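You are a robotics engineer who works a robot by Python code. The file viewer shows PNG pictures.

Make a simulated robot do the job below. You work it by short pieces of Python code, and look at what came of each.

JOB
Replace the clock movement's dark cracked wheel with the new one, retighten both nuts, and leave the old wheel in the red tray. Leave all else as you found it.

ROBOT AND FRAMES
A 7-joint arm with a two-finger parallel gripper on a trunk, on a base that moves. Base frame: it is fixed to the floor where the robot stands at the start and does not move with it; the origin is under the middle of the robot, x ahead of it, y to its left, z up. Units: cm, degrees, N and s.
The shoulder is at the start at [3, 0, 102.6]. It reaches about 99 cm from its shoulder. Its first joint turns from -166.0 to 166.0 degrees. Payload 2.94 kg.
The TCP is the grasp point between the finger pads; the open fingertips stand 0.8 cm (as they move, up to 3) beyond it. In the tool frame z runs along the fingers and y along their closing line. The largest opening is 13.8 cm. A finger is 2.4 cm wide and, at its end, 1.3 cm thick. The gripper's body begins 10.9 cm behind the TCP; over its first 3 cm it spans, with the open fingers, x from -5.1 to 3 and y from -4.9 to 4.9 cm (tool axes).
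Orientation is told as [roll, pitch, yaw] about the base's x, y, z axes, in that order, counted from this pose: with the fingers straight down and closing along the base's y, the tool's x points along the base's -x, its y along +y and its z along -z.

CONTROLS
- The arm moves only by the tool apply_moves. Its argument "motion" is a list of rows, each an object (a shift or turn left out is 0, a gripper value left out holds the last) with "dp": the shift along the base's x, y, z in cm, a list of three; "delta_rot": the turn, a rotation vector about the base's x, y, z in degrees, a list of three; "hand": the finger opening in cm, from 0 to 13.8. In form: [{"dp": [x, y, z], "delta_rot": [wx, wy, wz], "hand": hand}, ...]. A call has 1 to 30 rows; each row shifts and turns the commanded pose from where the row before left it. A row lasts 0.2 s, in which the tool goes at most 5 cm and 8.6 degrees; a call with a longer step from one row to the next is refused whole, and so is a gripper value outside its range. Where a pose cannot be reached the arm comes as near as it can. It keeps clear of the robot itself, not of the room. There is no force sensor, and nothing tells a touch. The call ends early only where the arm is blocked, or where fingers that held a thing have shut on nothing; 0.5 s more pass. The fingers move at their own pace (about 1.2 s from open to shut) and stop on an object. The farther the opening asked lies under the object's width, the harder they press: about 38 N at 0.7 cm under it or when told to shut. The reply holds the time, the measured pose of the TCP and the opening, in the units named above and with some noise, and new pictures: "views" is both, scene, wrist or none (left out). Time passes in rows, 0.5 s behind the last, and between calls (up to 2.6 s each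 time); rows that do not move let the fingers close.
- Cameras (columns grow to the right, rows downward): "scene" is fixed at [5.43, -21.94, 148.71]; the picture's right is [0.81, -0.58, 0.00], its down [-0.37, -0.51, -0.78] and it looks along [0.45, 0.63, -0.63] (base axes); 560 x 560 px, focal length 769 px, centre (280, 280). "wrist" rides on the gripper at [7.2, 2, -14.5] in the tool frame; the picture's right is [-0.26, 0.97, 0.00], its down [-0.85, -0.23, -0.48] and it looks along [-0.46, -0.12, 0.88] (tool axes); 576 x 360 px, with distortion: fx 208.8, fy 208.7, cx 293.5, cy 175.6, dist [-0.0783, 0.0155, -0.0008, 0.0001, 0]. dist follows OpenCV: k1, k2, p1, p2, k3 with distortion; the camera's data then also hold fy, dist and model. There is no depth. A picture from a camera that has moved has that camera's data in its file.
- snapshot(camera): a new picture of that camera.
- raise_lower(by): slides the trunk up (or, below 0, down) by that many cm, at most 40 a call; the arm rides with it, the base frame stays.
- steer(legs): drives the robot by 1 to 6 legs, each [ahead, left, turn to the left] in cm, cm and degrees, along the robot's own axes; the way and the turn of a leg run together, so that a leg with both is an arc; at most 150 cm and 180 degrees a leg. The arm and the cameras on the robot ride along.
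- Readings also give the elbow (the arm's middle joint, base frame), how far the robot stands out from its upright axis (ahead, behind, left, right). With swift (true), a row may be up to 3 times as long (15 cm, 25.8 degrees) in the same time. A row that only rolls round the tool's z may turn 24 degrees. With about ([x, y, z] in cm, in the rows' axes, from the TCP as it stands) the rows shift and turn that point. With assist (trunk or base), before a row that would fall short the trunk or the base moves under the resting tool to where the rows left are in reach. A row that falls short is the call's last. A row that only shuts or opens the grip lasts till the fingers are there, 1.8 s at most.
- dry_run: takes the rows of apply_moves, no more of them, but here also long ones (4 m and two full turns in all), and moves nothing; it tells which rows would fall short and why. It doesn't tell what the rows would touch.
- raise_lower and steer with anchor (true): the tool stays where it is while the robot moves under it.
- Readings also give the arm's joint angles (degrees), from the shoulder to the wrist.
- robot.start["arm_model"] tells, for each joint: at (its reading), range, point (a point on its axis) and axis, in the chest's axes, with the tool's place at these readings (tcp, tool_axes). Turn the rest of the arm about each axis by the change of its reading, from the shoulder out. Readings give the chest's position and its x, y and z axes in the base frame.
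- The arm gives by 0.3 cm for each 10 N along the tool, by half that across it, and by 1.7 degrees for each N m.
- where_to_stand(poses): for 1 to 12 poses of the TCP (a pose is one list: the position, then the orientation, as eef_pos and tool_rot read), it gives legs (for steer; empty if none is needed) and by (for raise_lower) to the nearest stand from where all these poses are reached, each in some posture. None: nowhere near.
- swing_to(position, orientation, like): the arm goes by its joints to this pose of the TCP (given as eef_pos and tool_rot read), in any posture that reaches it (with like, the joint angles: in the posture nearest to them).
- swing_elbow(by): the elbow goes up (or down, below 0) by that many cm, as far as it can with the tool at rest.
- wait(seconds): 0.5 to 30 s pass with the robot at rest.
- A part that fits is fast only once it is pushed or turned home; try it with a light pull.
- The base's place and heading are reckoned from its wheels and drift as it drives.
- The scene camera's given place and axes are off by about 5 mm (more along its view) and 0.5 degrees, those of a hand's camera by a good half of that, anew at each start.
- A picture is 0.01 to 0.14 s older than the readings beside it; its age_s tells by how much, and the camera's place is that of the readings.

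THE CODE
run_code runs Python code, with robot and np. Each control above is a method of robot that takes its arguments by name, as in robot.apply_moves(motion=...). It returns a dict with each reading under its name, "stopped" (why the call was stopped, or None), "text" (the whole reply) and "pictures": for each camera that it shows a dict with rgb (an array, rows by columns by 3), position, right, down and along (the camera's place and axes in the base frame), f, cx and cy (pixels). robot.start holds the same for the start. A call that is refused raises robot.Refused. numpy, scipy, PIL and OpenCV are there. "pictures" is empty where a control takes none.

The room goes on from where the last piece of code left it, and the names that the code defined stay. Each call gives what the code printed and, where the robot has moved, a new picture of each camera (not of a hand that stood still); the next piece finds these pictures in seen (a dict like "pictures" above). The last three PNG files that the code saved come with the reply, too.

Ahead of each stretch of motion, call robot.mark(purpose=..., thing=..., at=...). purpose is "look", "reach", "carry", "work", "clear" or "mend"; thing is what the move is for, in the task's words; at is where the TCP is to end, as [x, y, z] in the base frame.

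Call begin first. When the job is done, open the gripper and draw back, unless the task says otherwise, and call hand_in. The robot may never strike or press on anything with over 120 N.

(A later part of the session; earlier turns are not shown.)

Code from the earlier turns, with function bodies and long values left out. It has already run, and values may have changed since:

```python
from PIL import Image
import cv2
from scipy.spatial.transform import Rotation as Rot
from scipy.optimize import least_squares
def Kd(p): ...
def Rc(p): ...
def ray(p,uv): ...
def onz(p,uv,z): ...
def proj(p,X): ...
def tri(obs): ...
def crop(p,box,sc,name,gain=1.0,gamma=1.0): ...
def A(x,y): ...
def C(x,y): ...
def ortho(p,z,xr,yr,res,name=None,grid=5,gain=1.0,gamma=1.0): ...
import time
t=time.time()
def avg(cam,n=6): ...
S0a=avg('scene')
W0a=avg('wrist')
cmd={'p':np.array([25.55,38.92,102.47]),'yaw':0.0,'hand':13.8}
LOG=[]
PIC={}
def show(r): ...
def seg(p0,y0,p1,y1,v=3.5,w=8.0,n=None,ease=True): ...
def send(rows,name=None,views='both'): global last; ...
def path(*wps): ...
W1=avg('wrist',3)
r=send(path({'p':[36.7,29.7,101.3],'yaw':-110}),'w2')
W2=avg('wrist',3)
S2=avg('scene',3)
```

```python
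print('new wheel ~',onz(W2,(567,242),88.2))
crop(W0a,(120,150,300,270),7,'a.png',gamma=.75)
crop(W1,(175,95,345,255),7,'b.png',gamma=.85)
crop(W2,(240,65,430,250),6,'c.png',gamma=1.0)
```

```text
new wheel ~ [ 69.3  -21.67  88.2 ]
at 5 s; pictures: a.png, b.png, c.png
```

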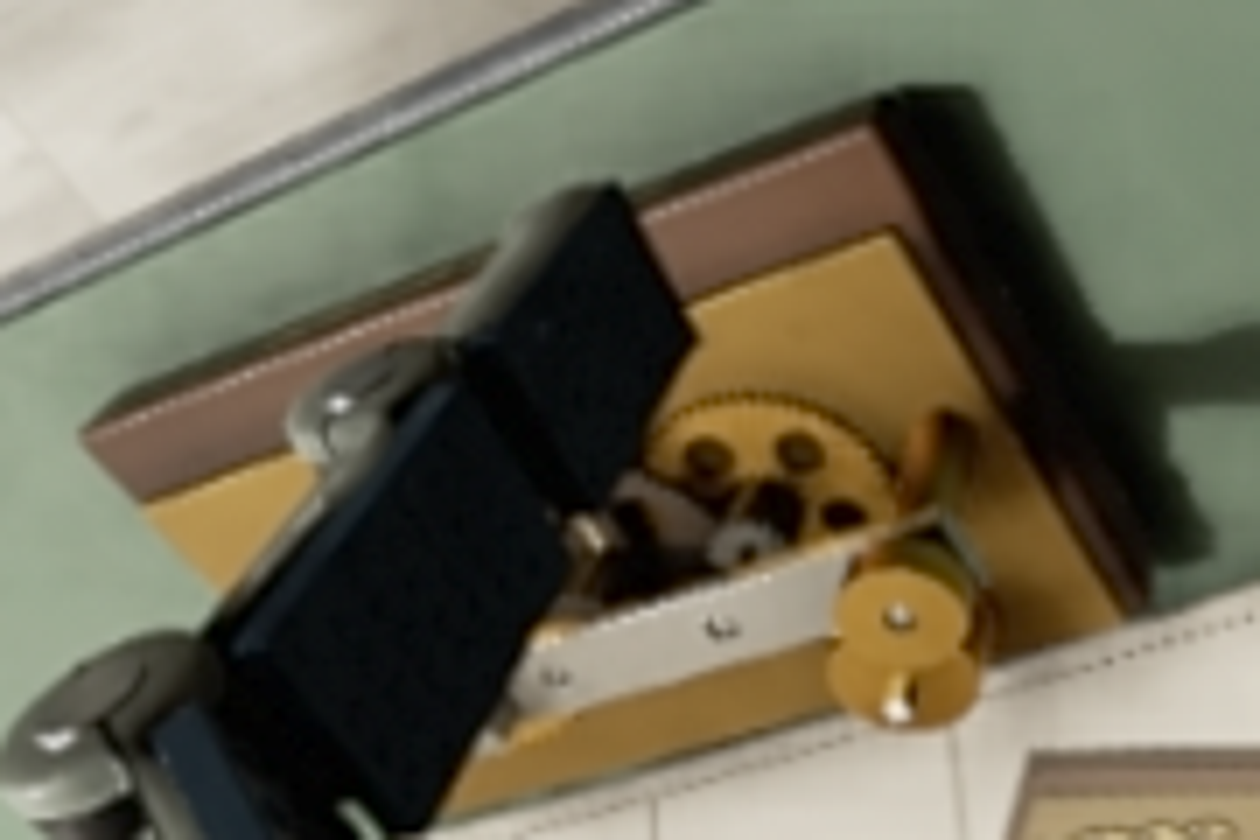

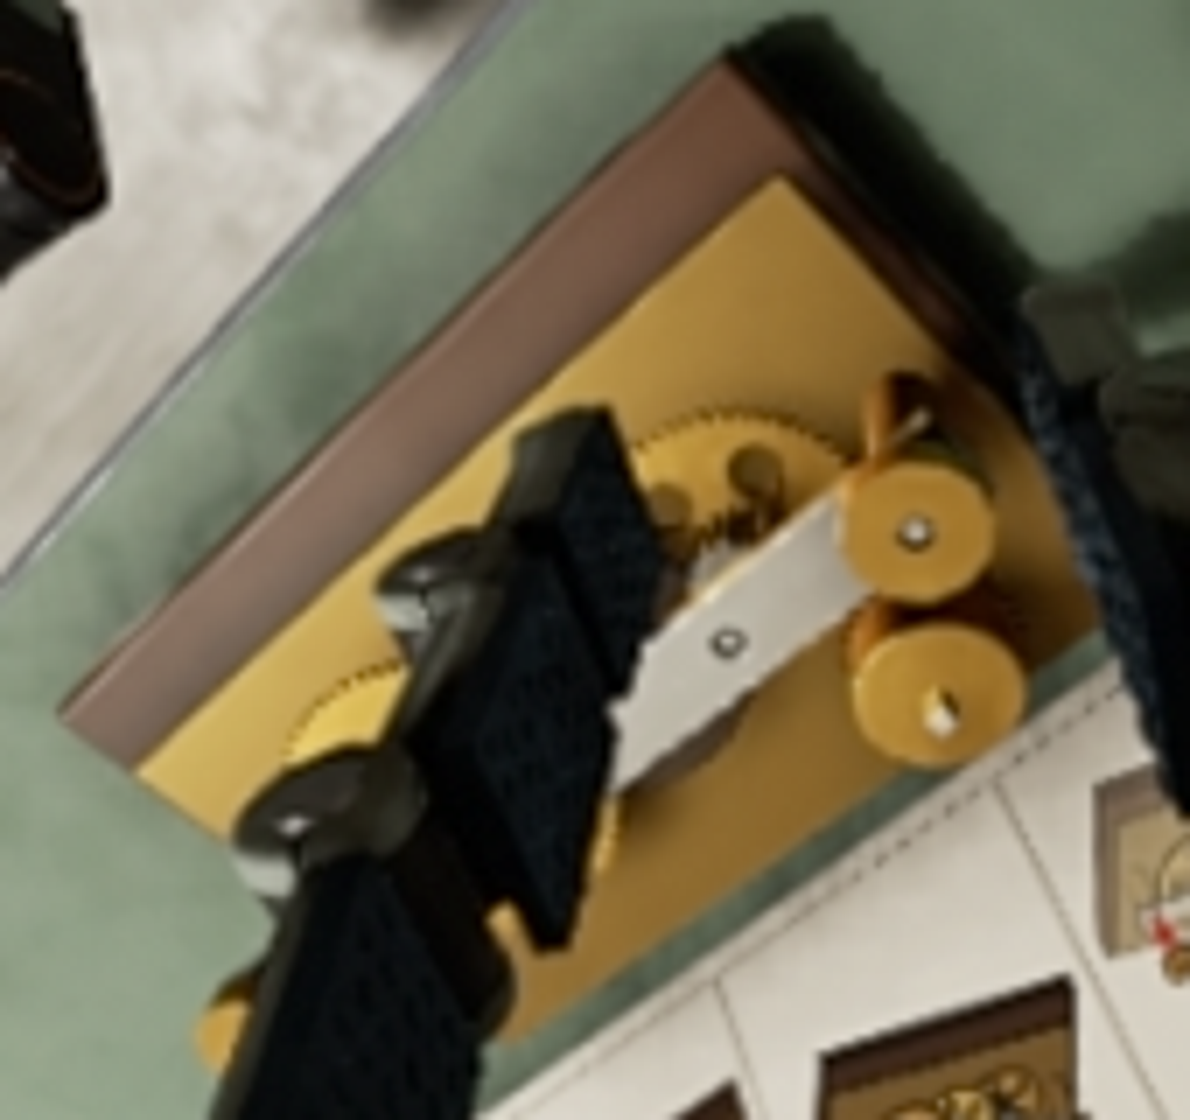

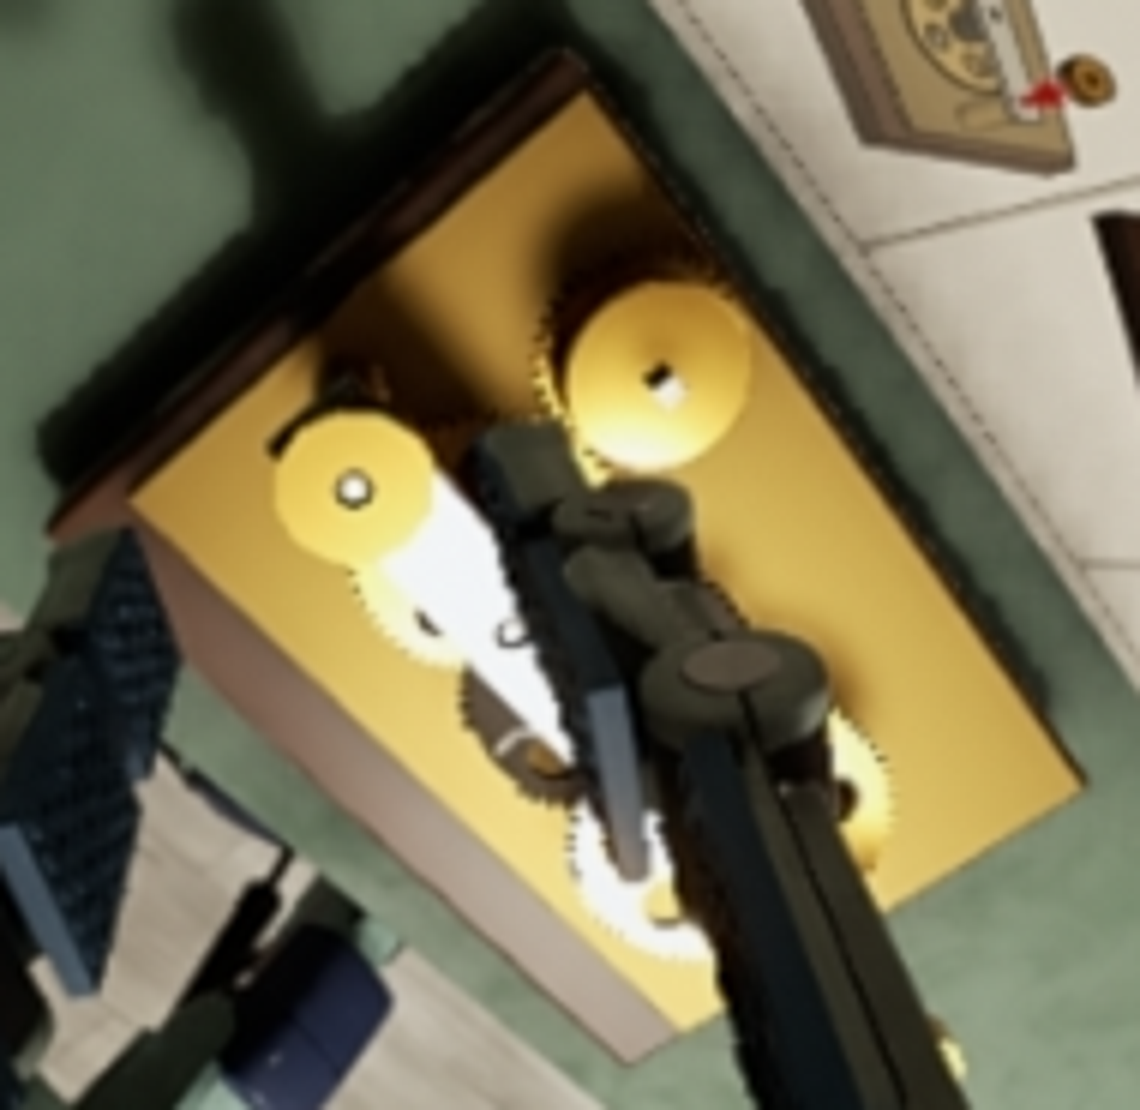

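```python
def Z(box,sc): return lambda x,y:(box[0]+x/sc-.5,box[1]+y/sc-.5)
a=Z((120,150),7);b=Z((175,95),7);c=Z((240,65),6);d=Z((210,285),6);e=Z((160,220),5)
VIEWS={'S':S0a,'W0':W0a,'W1':W1,'W2':W2}
OBS=[('W0','nutL',a(899,616)),('W1','nutL',b(916,532)),('W2','nutL',c(353,488)),('S','nutL',d(149,116)),
('W0','pFL',a(893,229)),('W1','pFL',b(780,173)),('W2','pFL',c(129,499)),('S','pFL',e(161,704)),
('W0','pFR',a(141,507)),('W1','pFR',b(134,775)),('W2','pFR',c(683,1032)),('S','pFR',A(704,857)),
('W2','pBL',c(588,91)),('S','pBL',e(566,452)),('W2','pBR',c(1083,788)),('S','pBR',A(1042,582)),
('W0','piv1',a(722,626)),('W1','piv1',b(728,642)),('W2','piv1',c(514,633)),('S','piv1',d(325,307)),
('W0','key',a(897,709)),('W1','key',b(940,720)),('W2','key',c(668,391)),('S','key',d(480,200)),
('W0','bFL',a(868,124)),('W1','bFL',b(727,60)),('W2','bFL',c(48,533)),('S','bFL',e(61,762)),
('W0','bFR',a(81,438)),('W1','bFR',b(59,717)),('W2','bFR',c(630,1065)),('S','bFR',A(653,943)),
]
# nominal mount
Rt0=np.diag([-1.,1,-1]); RM=Rc(W0a)@Rt0   # rows: camera axes in tool frame
print(np.round(RM,4))
def toolpose(p):
    Rt=Rc(p).T@RM; return p['position']-Rt@np.array([7.2,2,-14.5]),Rt
for n in ('W0','W1','W2'):
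    t,Rt=toolpose(VIEWS[n]);print(n,t,Rot.from_matrix(Rt@Rt0).as_euler('xyz',degrees=True))
def adj(p,x):
    q=dict(p);R=Rc(p);q['position']=p['position']+R.T@x[:3]
    R2=Rot.from_rotvec(np.radians(x[3:6])).as_matrix()@R;q['right'],q['down'],q['along']=R2;return q
CAL={'S':np.zeros(6),'W':np.zeros(6)};PTS={}
def BA(verbose=True):
    names=sorted({o[1] for o in OBS});vs=[v for v in VIEWS if v[0]=='W']
    X0=[tri([(VIEWS[v],uv) for v,n,uv in OBS if n==m])[0] for m in names]
    nv=len(vs)
    def f(x):
        cams={v:(adj(adj(VIEWS[v],x[6:12]),x[12+6*vs.index(v):18+6*vs.index(v)]) if v[0]=='W' else adj(VIEWS[v],x[:6])) for v in VIEWS}
        P=x[12+6*nv:].reshape(-1,3)
        r=[(proj(cams[v],P[names.index(n)])[0]-uv)/.35 for v,n,uv in OBS]
        pz=[P[names.index(n)][2] for n in ('pFL','pFR','pBL','pBR')]
        return np.concatenate(r+[x[:6]/np.array([.4,.4,.7,.4,.4,.4]),x[6:12]/np.array([.22,.22,.35,.25,.25,.25]),x[12:12+6*nv]/np.tile([.03,.03,.03,.05,.05,.05],nv),(np.array(pz)-np.mean(pz))/.02])
    so=least_squares(f,np.concatenate([np.zeros(12+6*nv),np.ravel(X0)]),loss='soft_l1',f_scale=2)
    x=so.x;sd=np.sqrt(np.diag(np.linalg.inv(so.jac.T@so.jac)))
    CAL['S']=x[:6];CAL['W']=x[6:12]
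    print('S',x[:6],sd[:6]);print('W',x[6:12],sd[6:12])
    for i,n in enumerate(names):
        PTS[n]=x[12+6*nv+3*i:15+6*nv+3*i];print(n,PTS[n],sd[12+6*nv+3*i:15+6*nv+3*i])
    rr=so.fun[:2*len(OBS)].reshape(-1,2)*.35;print('rms px',np.sqrt((rr**2).mean()))
    for o,q in zip(OBS,rr):
        if np.linalg.norm(q)>.8: print('  ',o[:2],q)
BA()
def cw(p): return adj(p,CAL['W'])
def cs(p): return adj(p,CAL['S'])
```

```text
[[-0.26  0.97 -0.  ]
 [-0.85 -0.23 -0.48]
 [-0.46 -0.12  0.88]]
W0 [ 25.51  38.99 102.4 ] [ 0.  0. -0.]
W1 [ 33.01  30.69 103.92] [ -0.15   0.19 -20.02]
W2 [ 36.67  29.73 101.33] [  -0.23   -0.1  -110.11]
S [-0.17  0.08 -0.56  0.11 -0.4   0.38] [0.29 0.3  0.44 0.21 0.21 0.2 ]
W [-0.15  0.07  0.14  0.19 -0.18  0.24] [0.07 0.15 0.25 0.17 0.14 0.18]
bFL [29.55 30.46 89.7 ] [0.05 0.04 0.33]
bFR [32.4   8.19 89.73] [0.08 0.13 0.34]
key [42.3  26.86 93.4 ] [0.08 0.06 0.33]
nutL [37.05 29.5  96.18] [0.05 0.05 0.31]
pBL [43.83 31.73 90.29] [0.13 0.09 0.34]
pBR [46.51 10.52 90.29] [0.13 0.13 0.33]
pFL [31.81 30.19 90.3 ] [0.05 0.04 0.33]
pFR [34.46  9.01 90.3 ] [0.08 0.13 0.33]
piv1 [37.63 24.97 94.8 ] [0.06 0.05 0.31]
rms px 0.34467896575615475
   ('W2', 'pBL') [-1.55  0.04]
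   ('S', 'pBL') [ 1.72 -0.16]
at 5 s; pictures: none, as the robot has not moved
```

```python
def overlay(p,box,sc,name,lines,gamma=.75):
    a=(np.clip((p['rgb']/255.)**gamma,0,1)*255).astype(np.uint8)
    im=np.array(Image.fromarray(a).crop(box).resize((int((box[2]-box[0])*sc),int((box[3]-box[1])*sc)),Image.BICUBIC))
    cols=[(255,0,0),(0,255,255),(0,255,0),(255,0,255),(255,255,0),(80,120,255)]
    for i,L in enumerate(lines):
        uv=((proj(p,L)+.5-np.array(box[:2]))*sc)
        if len(uv)==1: cv2.drawMarker(im,tuple(int(round(t)) for t in uv[0]),cols[i%6],0,12,1)
        else: cv2.polylines(im,[np.round(uv*16).astype(np.int32)],False,cols[i%6],1,cv2.LINE_AA,4)
    Image.fromarray(im).save(name)
def circ(c,r,z=None):
    t=np.linspace(0,2*np.pi,73);return np.stack([c[0]+r*np.cos(t),c[1]+r*np.sin(t),np.full(73,c[2] if z is None else z)],1)
t2,R2=toolpose(W2)
def T(L,t=t2,R=R2): return t+np.atleast_2d(L)@R.T
ls=[]
for L in (2.3,2.8):
    ls.append(T([[-1.1,2.48,L],[1.1,2.48,L],[1.1,-2.48,L],[-1.1,-2.48,L],[-1.1,2.48,L]]))
n=PTS['nutL'];ls+=[circ(n,1.25),circ(n,1.25,94.8)]
overlay(cs(S2),(180,260,290,350),10,'a.png',ls)
overlay(cw(W2),(235,120,355,210),10,'b.png',ls,gamma=.6)
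```

```text
at 5 s; pictures: a.png, b.png
```

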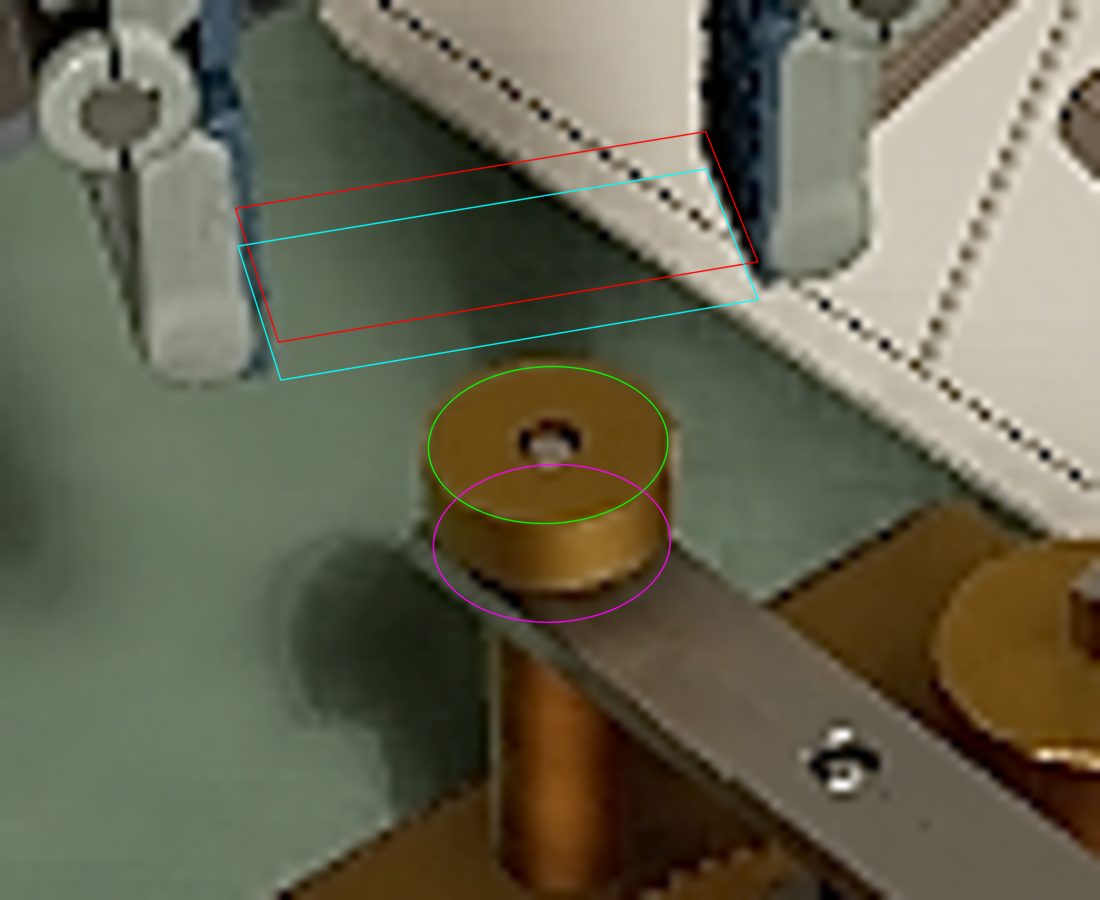

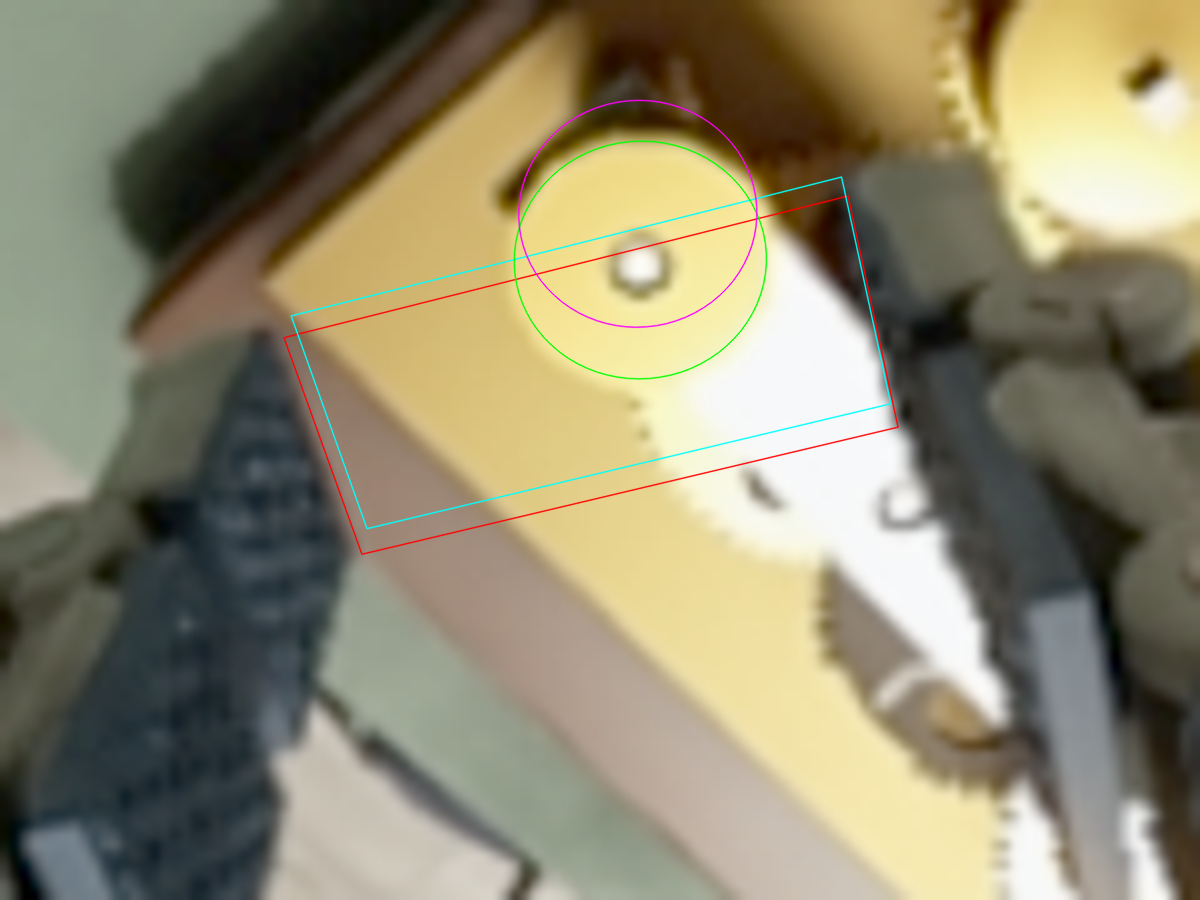

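```python
def look(name,c=None,half=55,lines=[],wbox=(225,110,365,230),gamma=.7,ssc=8,wsc=7):
    W=robot.snapshot(camera='wrist')['pictures']['wrist'];S=robot.snapshot(camera='scene')['pictures']['scene']
    PIC[name+'W']=W;PIC[name+'S']=S
    t,Rt=toolpose(W);print(name,'tcp(cam)',t,Rot.from_matrix(Rt@Rt0).as_euler('xyz',degrees=True))
    if c is None: c=t+np.array([0,0,-3])
    uv=proj(cs(S),c)[0].round().astype(int)
    if 0<uv[0]<560 and 0<uv[1]<560:
        overlay(cs(S),(uv[0]-half,uv[1]-half,uv[0]+half,uv[1]+half),ssc,'a.png',lines,gamma)
    overlay(cw(W),wbox,wsc,'b.png',lines,gamma)
    return W,S
robot.mark(purpose='reach',thing='left nut',at=[37.05,29.5,98.15])
r=send(path({'p':[37.05,29.5,98.15],'v':1.5},{'hand':1.7}),'g1',views='none')
look('g1');
```

```text
t 6.4 pos [37.19, 29.55, 98.11] rot [0.1, -0.1, -110.0] w 2.67 | cmd [37.05 29.5  98.15] -110.0 | j [-33.0, 13.9, 9.2, 100.9, -2.4, 65.5, 152.9] chest [0.06, 0.04, 102.64] stop None
g1 tcp(cam) [37.2  29.47 97.99] [  -0.1    -0.03 -110.  ]
at 6 s; pictures: scene, wrist, a.png, b.png
```

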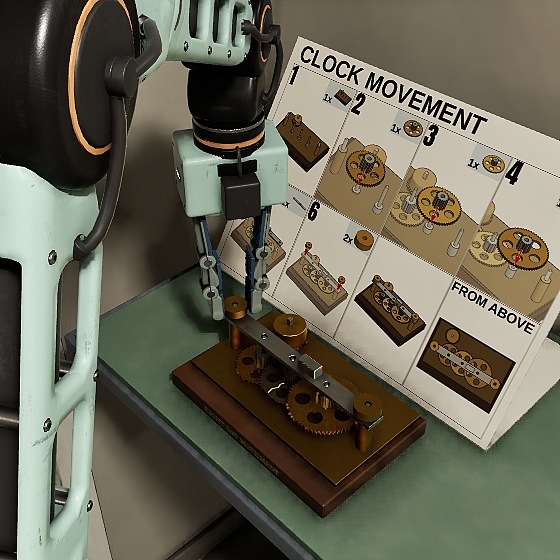

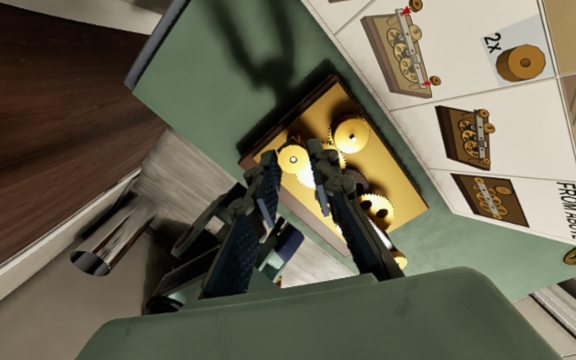

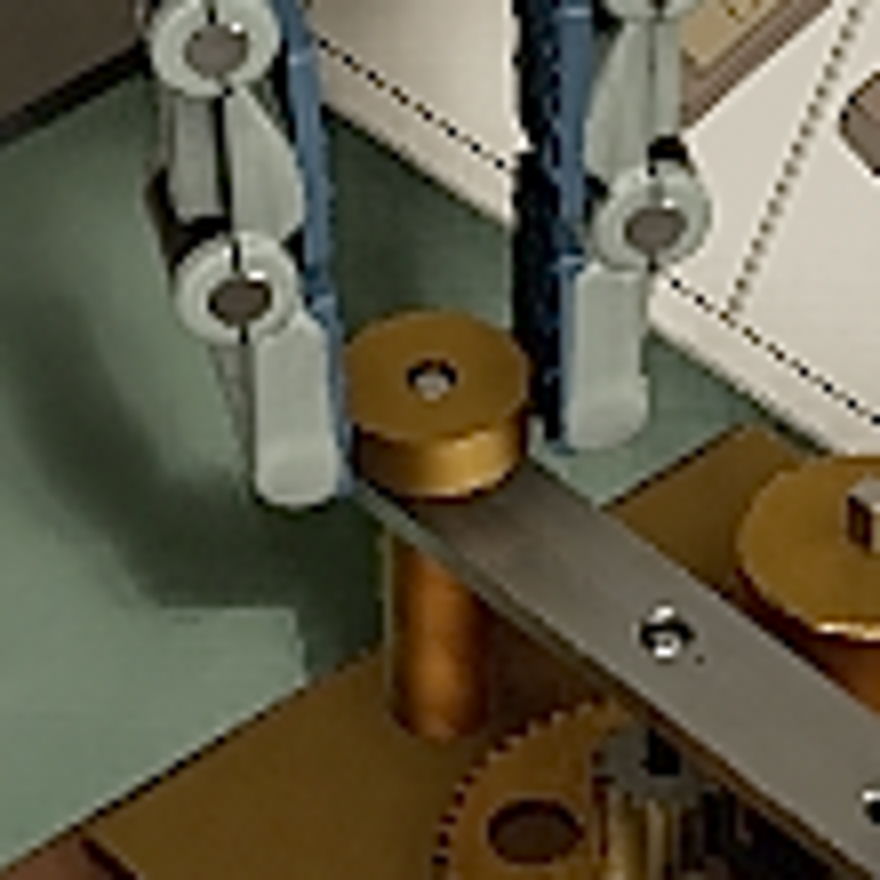

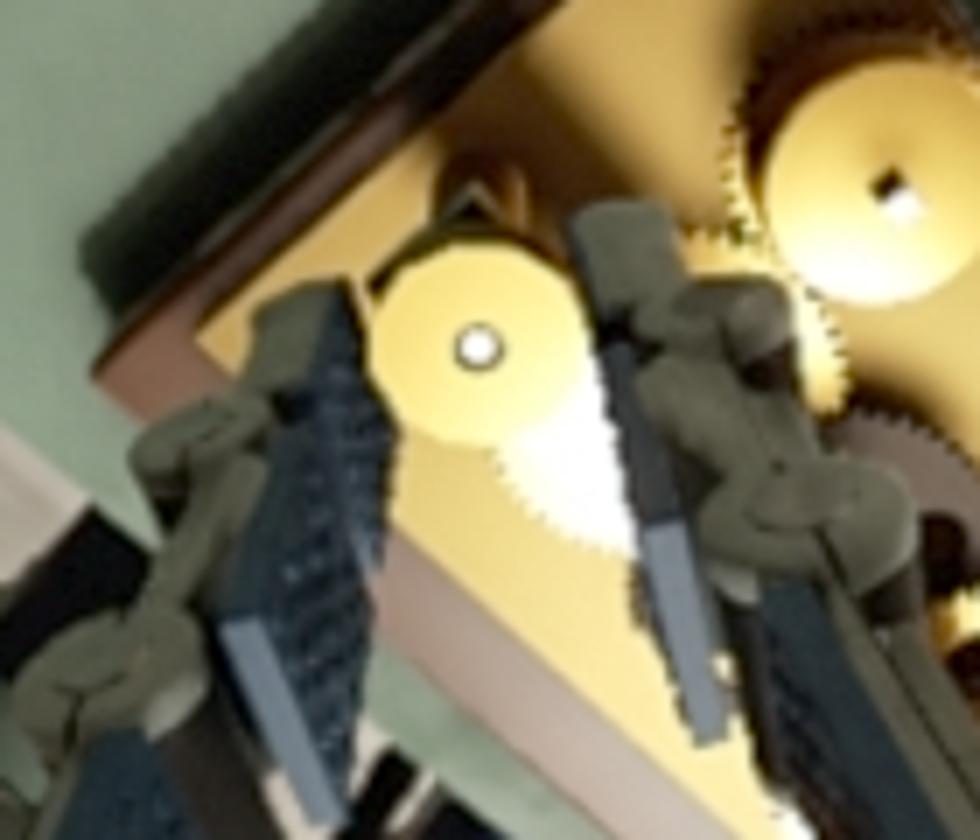

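```python
W=PIC['g1W'];S=PIC['g1S'];w=Z((225,110),7)
VIEWS['W3']=W
OBS+=[('W3','nutL',w(479,346)),('W3','key',w(903,205)),('W3','pFL',w(194,344)),('W3','bFL',w(91,381))]
BA()
t,Rt=toolpose(W)
n=onz(cw(W),w(479,346),PTS['nutL'][2]);print(n,(n-t)@Rt)
ls=[T([[-1.1,1.35,L],[1.1,1.35,L],[1.1,-1.35,L],[-1.1,-1.35,L],[-1.1,1.35,L]],t,Rt) for L in (2.4,2.9)]
n=PTS['nutL'];ls+=[circ(n,1.32),circ(n,1.32,n[2]-1)]
overlay(cs(S),(195,275,285,350),12,'a.png',ls)
```

```text
S [-0.16  0.09 -0.65  0.15 -0.43  0.39] [0.29 0.3  0.43 0.21 0.21 0.2 ]
W [-0.14  0.1   0.18  0.08 -0.22  0.24] [0.07 0.15 0.26 0.16 0.14 0.18]
bFL [29.58 30.47 89.57] [0.04 0.04 0.33]
bFR [32.44  8.15 89.59] [0.08 0.12 0.33]
key [42.38 26.87 93.26] [0.07 0.06 0.32]
nutL [37.11 29.5  96.05] [0.05 0.04 0.31]
pBL [43.9  31.74 90.17] [0.12 0.09 0.33]
pBR [46.59 10.48 90.17] [0.12 0.13 0.33]
pFL [31.83 30.18 90.18] [0.04 0.04 0.33]
pFR [34.5   8.97 90.17] [0.08 0.12 0.33]
piv1 [37.67 24.95 94.69] [0.05 0.05 0.31]
rms px 0.3502938039546231
   ('W2', 'pBL') [-1.55  0.07]
   ('S', 'pBL') [ 1.7  -0.22]
[37.17 29.54 96.05] [ 0.06 -0.05  1.93]
at 6 s; pictures: a.png
```

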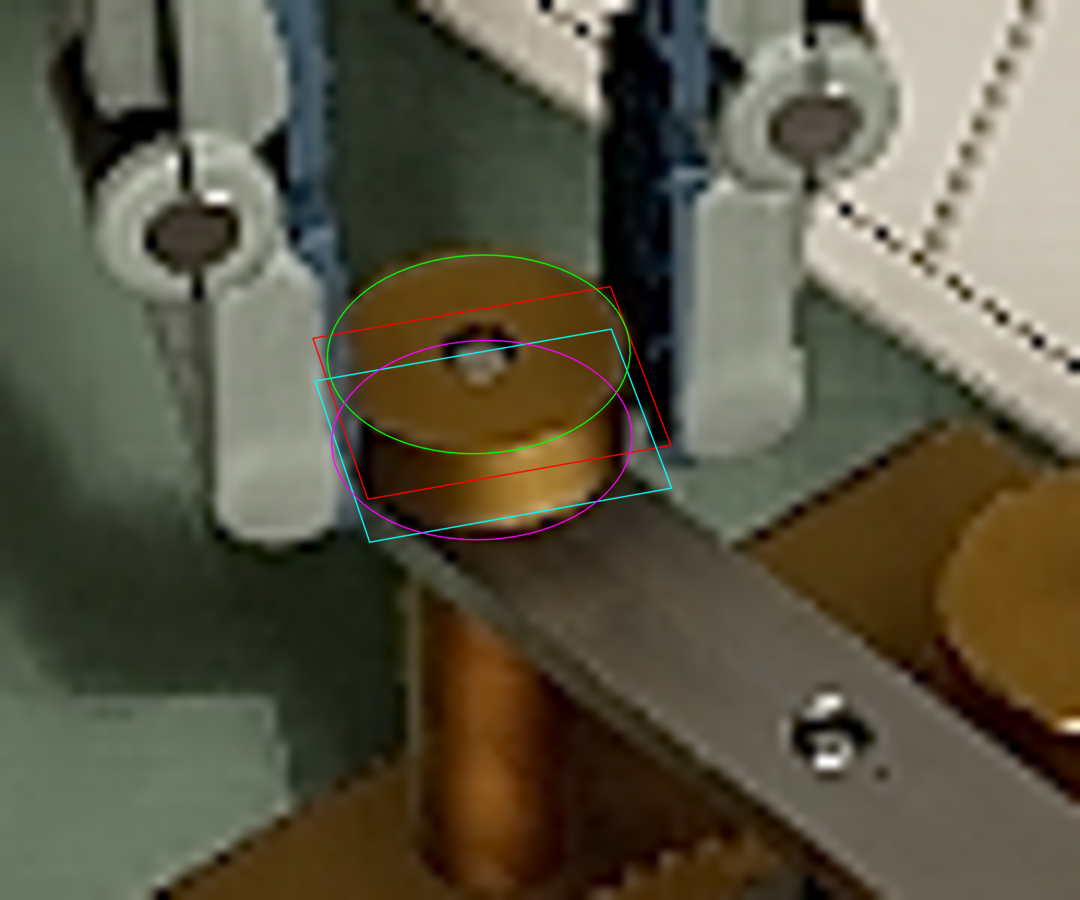

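```python
robot.mark(purpose='work',thing='left nut',at=[37.1,29.5,98.2])
r=send(path({'yaw':10,'w':18}),'u1',views='none')
look('u1',lines=[[PTS['nutL']],[PTS['piv1']],[PTS['key']]]);
```

```text
t 8.6 pos [37.23, 29.6, 98.14] rot [0.0, -0.4, 9.8] w 2.67 | cmd [37.05 29.5  98.15] 10.0 | j [-20.7, 14.6, 24.0, 101.1, -6.8, 65.4, 36.9] chest [0.06, 0.03, 102.64] stop None
u1 tcp(cam) [37.24 29.51 98.06] [-0.06 -0.36  9.75]
at 9 s; pictures: scene, wrist, a.png, b.png
```

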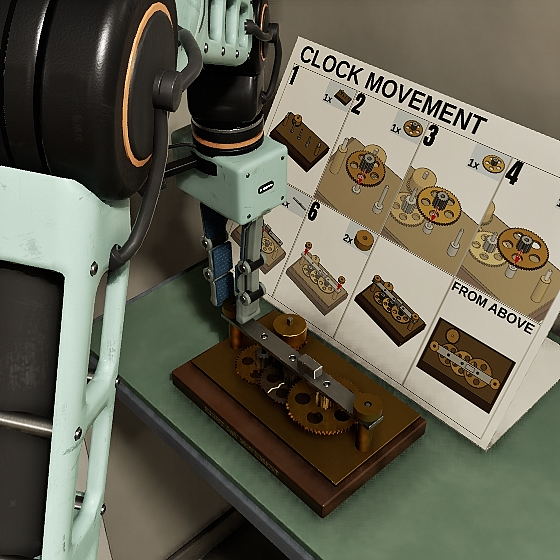

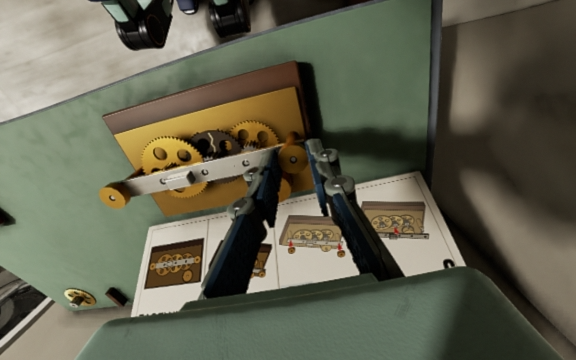

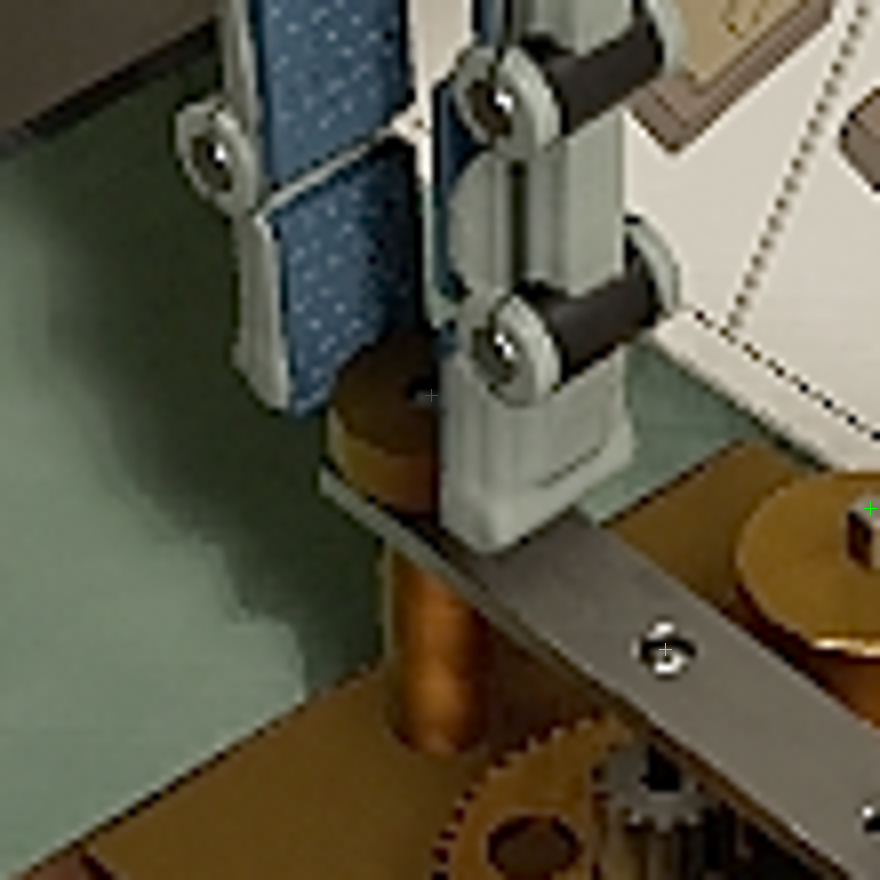

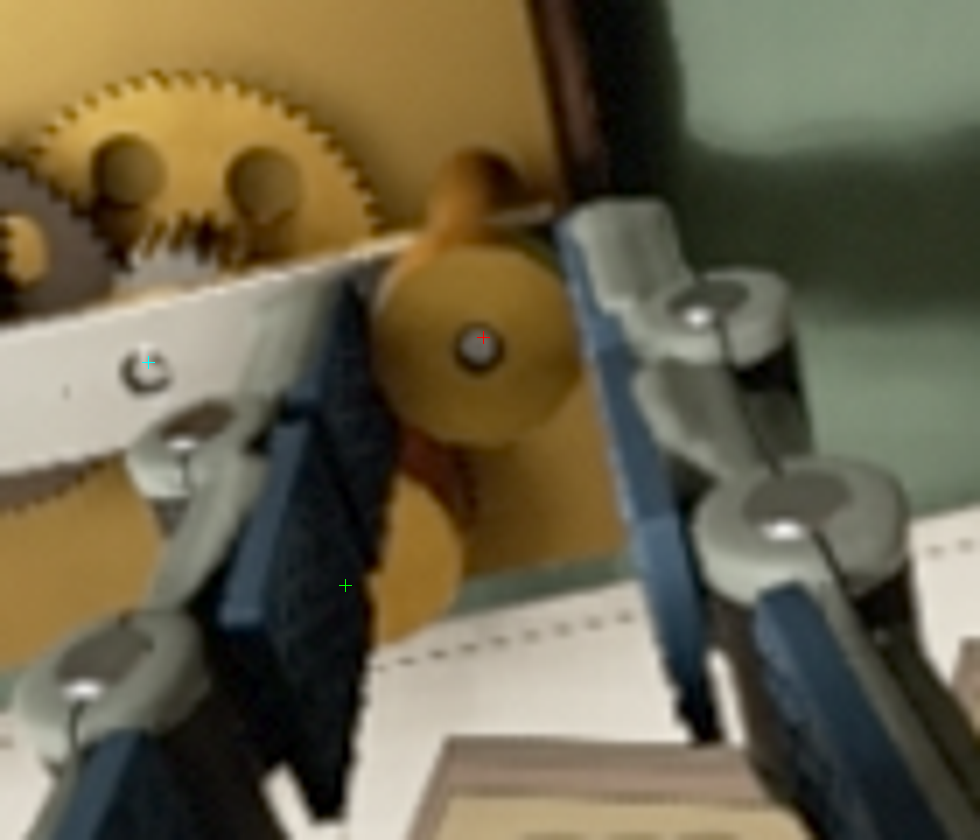

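```python
def roll(dy,dz=0,w=20):
    # ease-in / ease-out rows carry the thread's rise; the rows between only roll
    sg=np.sign(dy);rest=abs(dy)-16;n=int(np.ceil(rest/w))
    return [{'dp':[0,0,dz/2],'delta_rot':[0,0,float(sg*8)]}]+[{'delta_rot':[0,0,float(sg*rest/n)]} for _ in range(n)]+[{'dp':[0,0,dz/2],'delta_rot':[0,0,float(sg*8)]}]
rows=roll(200,0.15);print(robot.dry_run(motion=rows)['text'])
r=send(rows,'u2',views='none')
look('u2',lines=[[PTS['nutL']],[PTS['piv1']],[PTS['key']]]);
crop(PIC['u1W'],(40,40,340,330),4,'c.png',gamma=.75)
```

```text
every row is in reach
t 11.4 pos [37.22, 29.55, 98.22] rot [0.1, 0.1, -149.7] w 2.67 | cmd [37.05 29.5  98.3 ] 210.0 | j [6.9, 22.6, 60.2, 101.0, -21.2, 68.6, -151.0] chest [0.07, 0.05, 102.61] stop None
u2 tcp(cam) [37.03 29.55 98.09] [   0.08    0.22 -149.71]
at 11 s; pictures: scene, wrist, a.png, b.png, c.png
```

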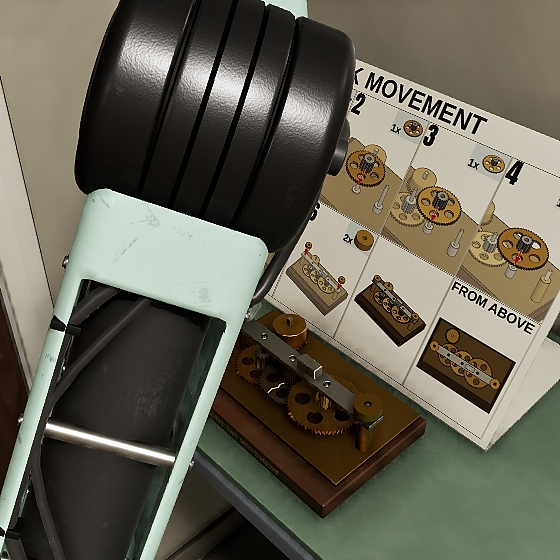

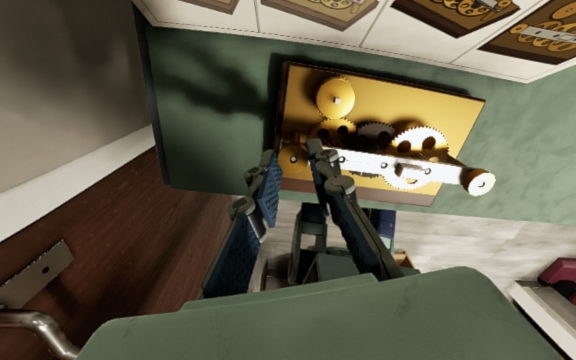

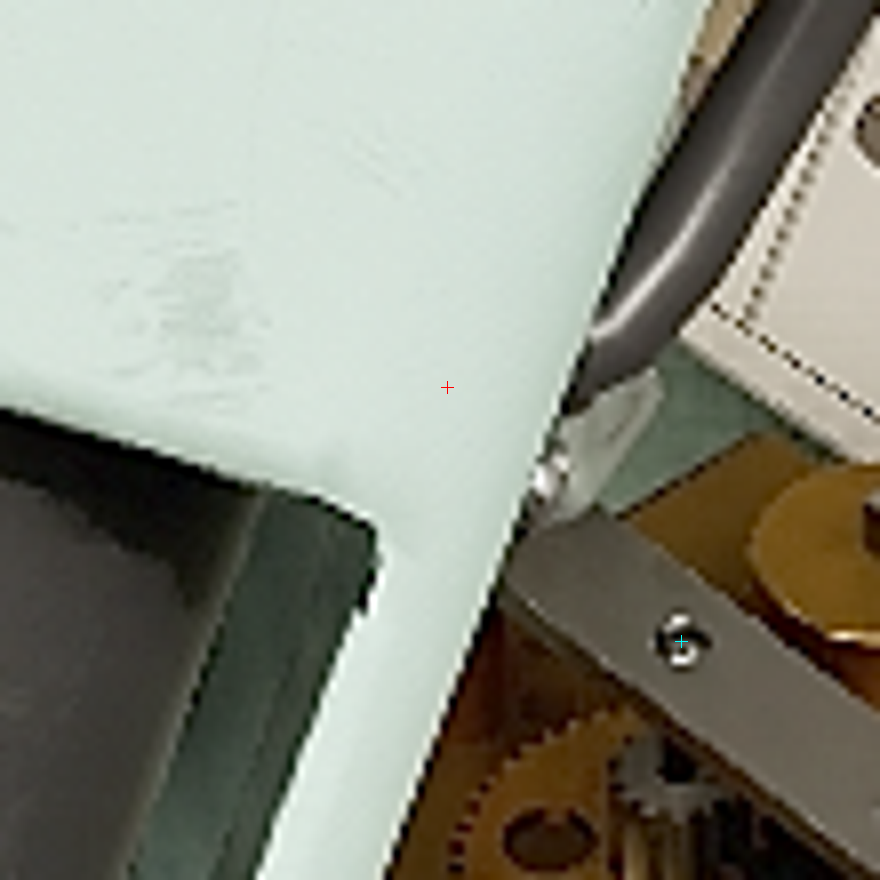

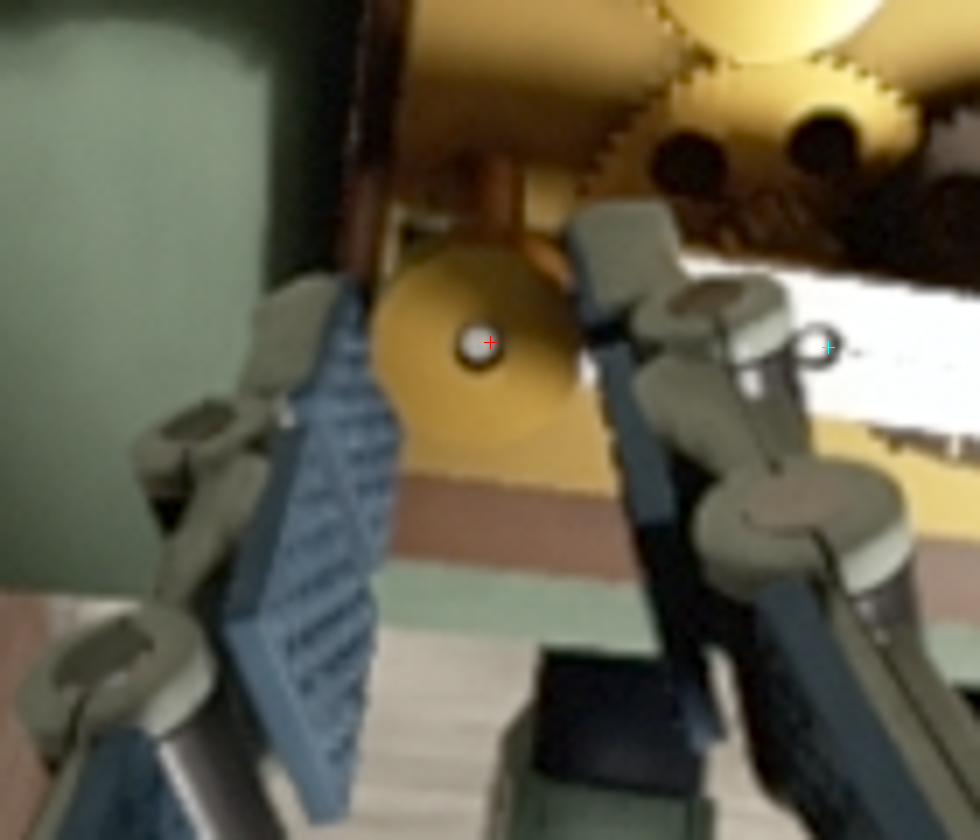

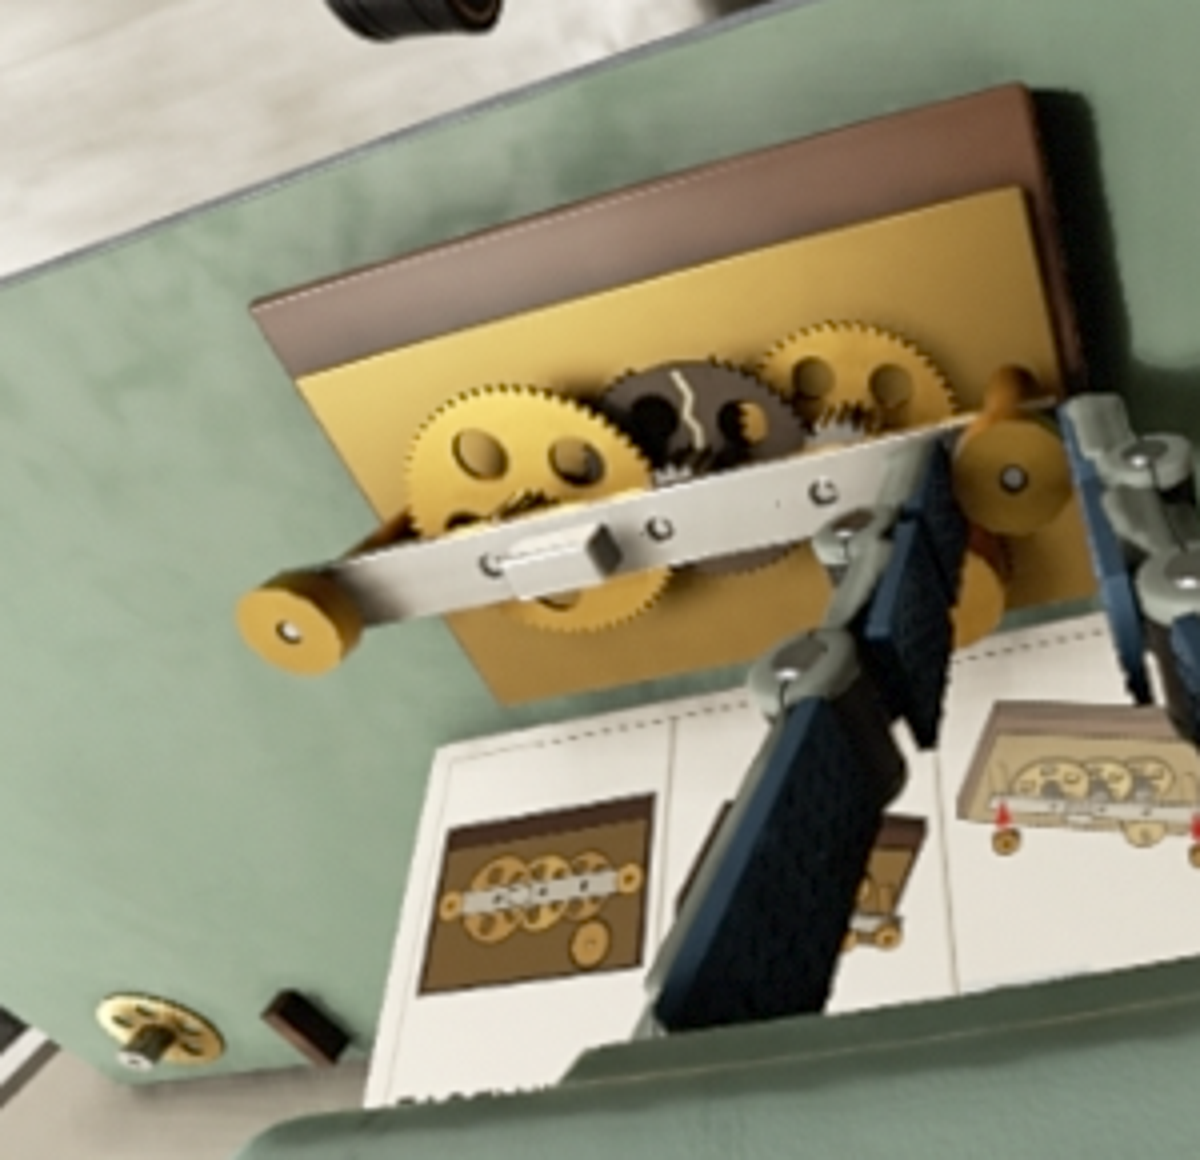

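```python
r=send([{'dp':[0,0,.12]},{'dp':[0,0,.13]}],'u3',views='none')
look('u3',lines=[[PTS['nutL']],[PTS['piv1']],[PTS['key']]]);
crop(PIC['u2W'],(265,45,505,215),6,'a.png',gamma=.85)
```

```text
t 11.8 pos [37.23, 29.55, 98.22] rot [0.1, 0.1, -149.7] w 2.67 | cmd [37.05 29.5  98.55] 210.0 | j [6.9, 22.5, 60.2, 101.0, -21.1, 68.6, -151.0] chest [0.09, 0.06, 102.59] stop None
u3 tcp(cam) [37.04 29.54 98.08] [   0.05    0.21 -149.74]
at 12 s; pictures: scene, wrist, b.png, a.png
```

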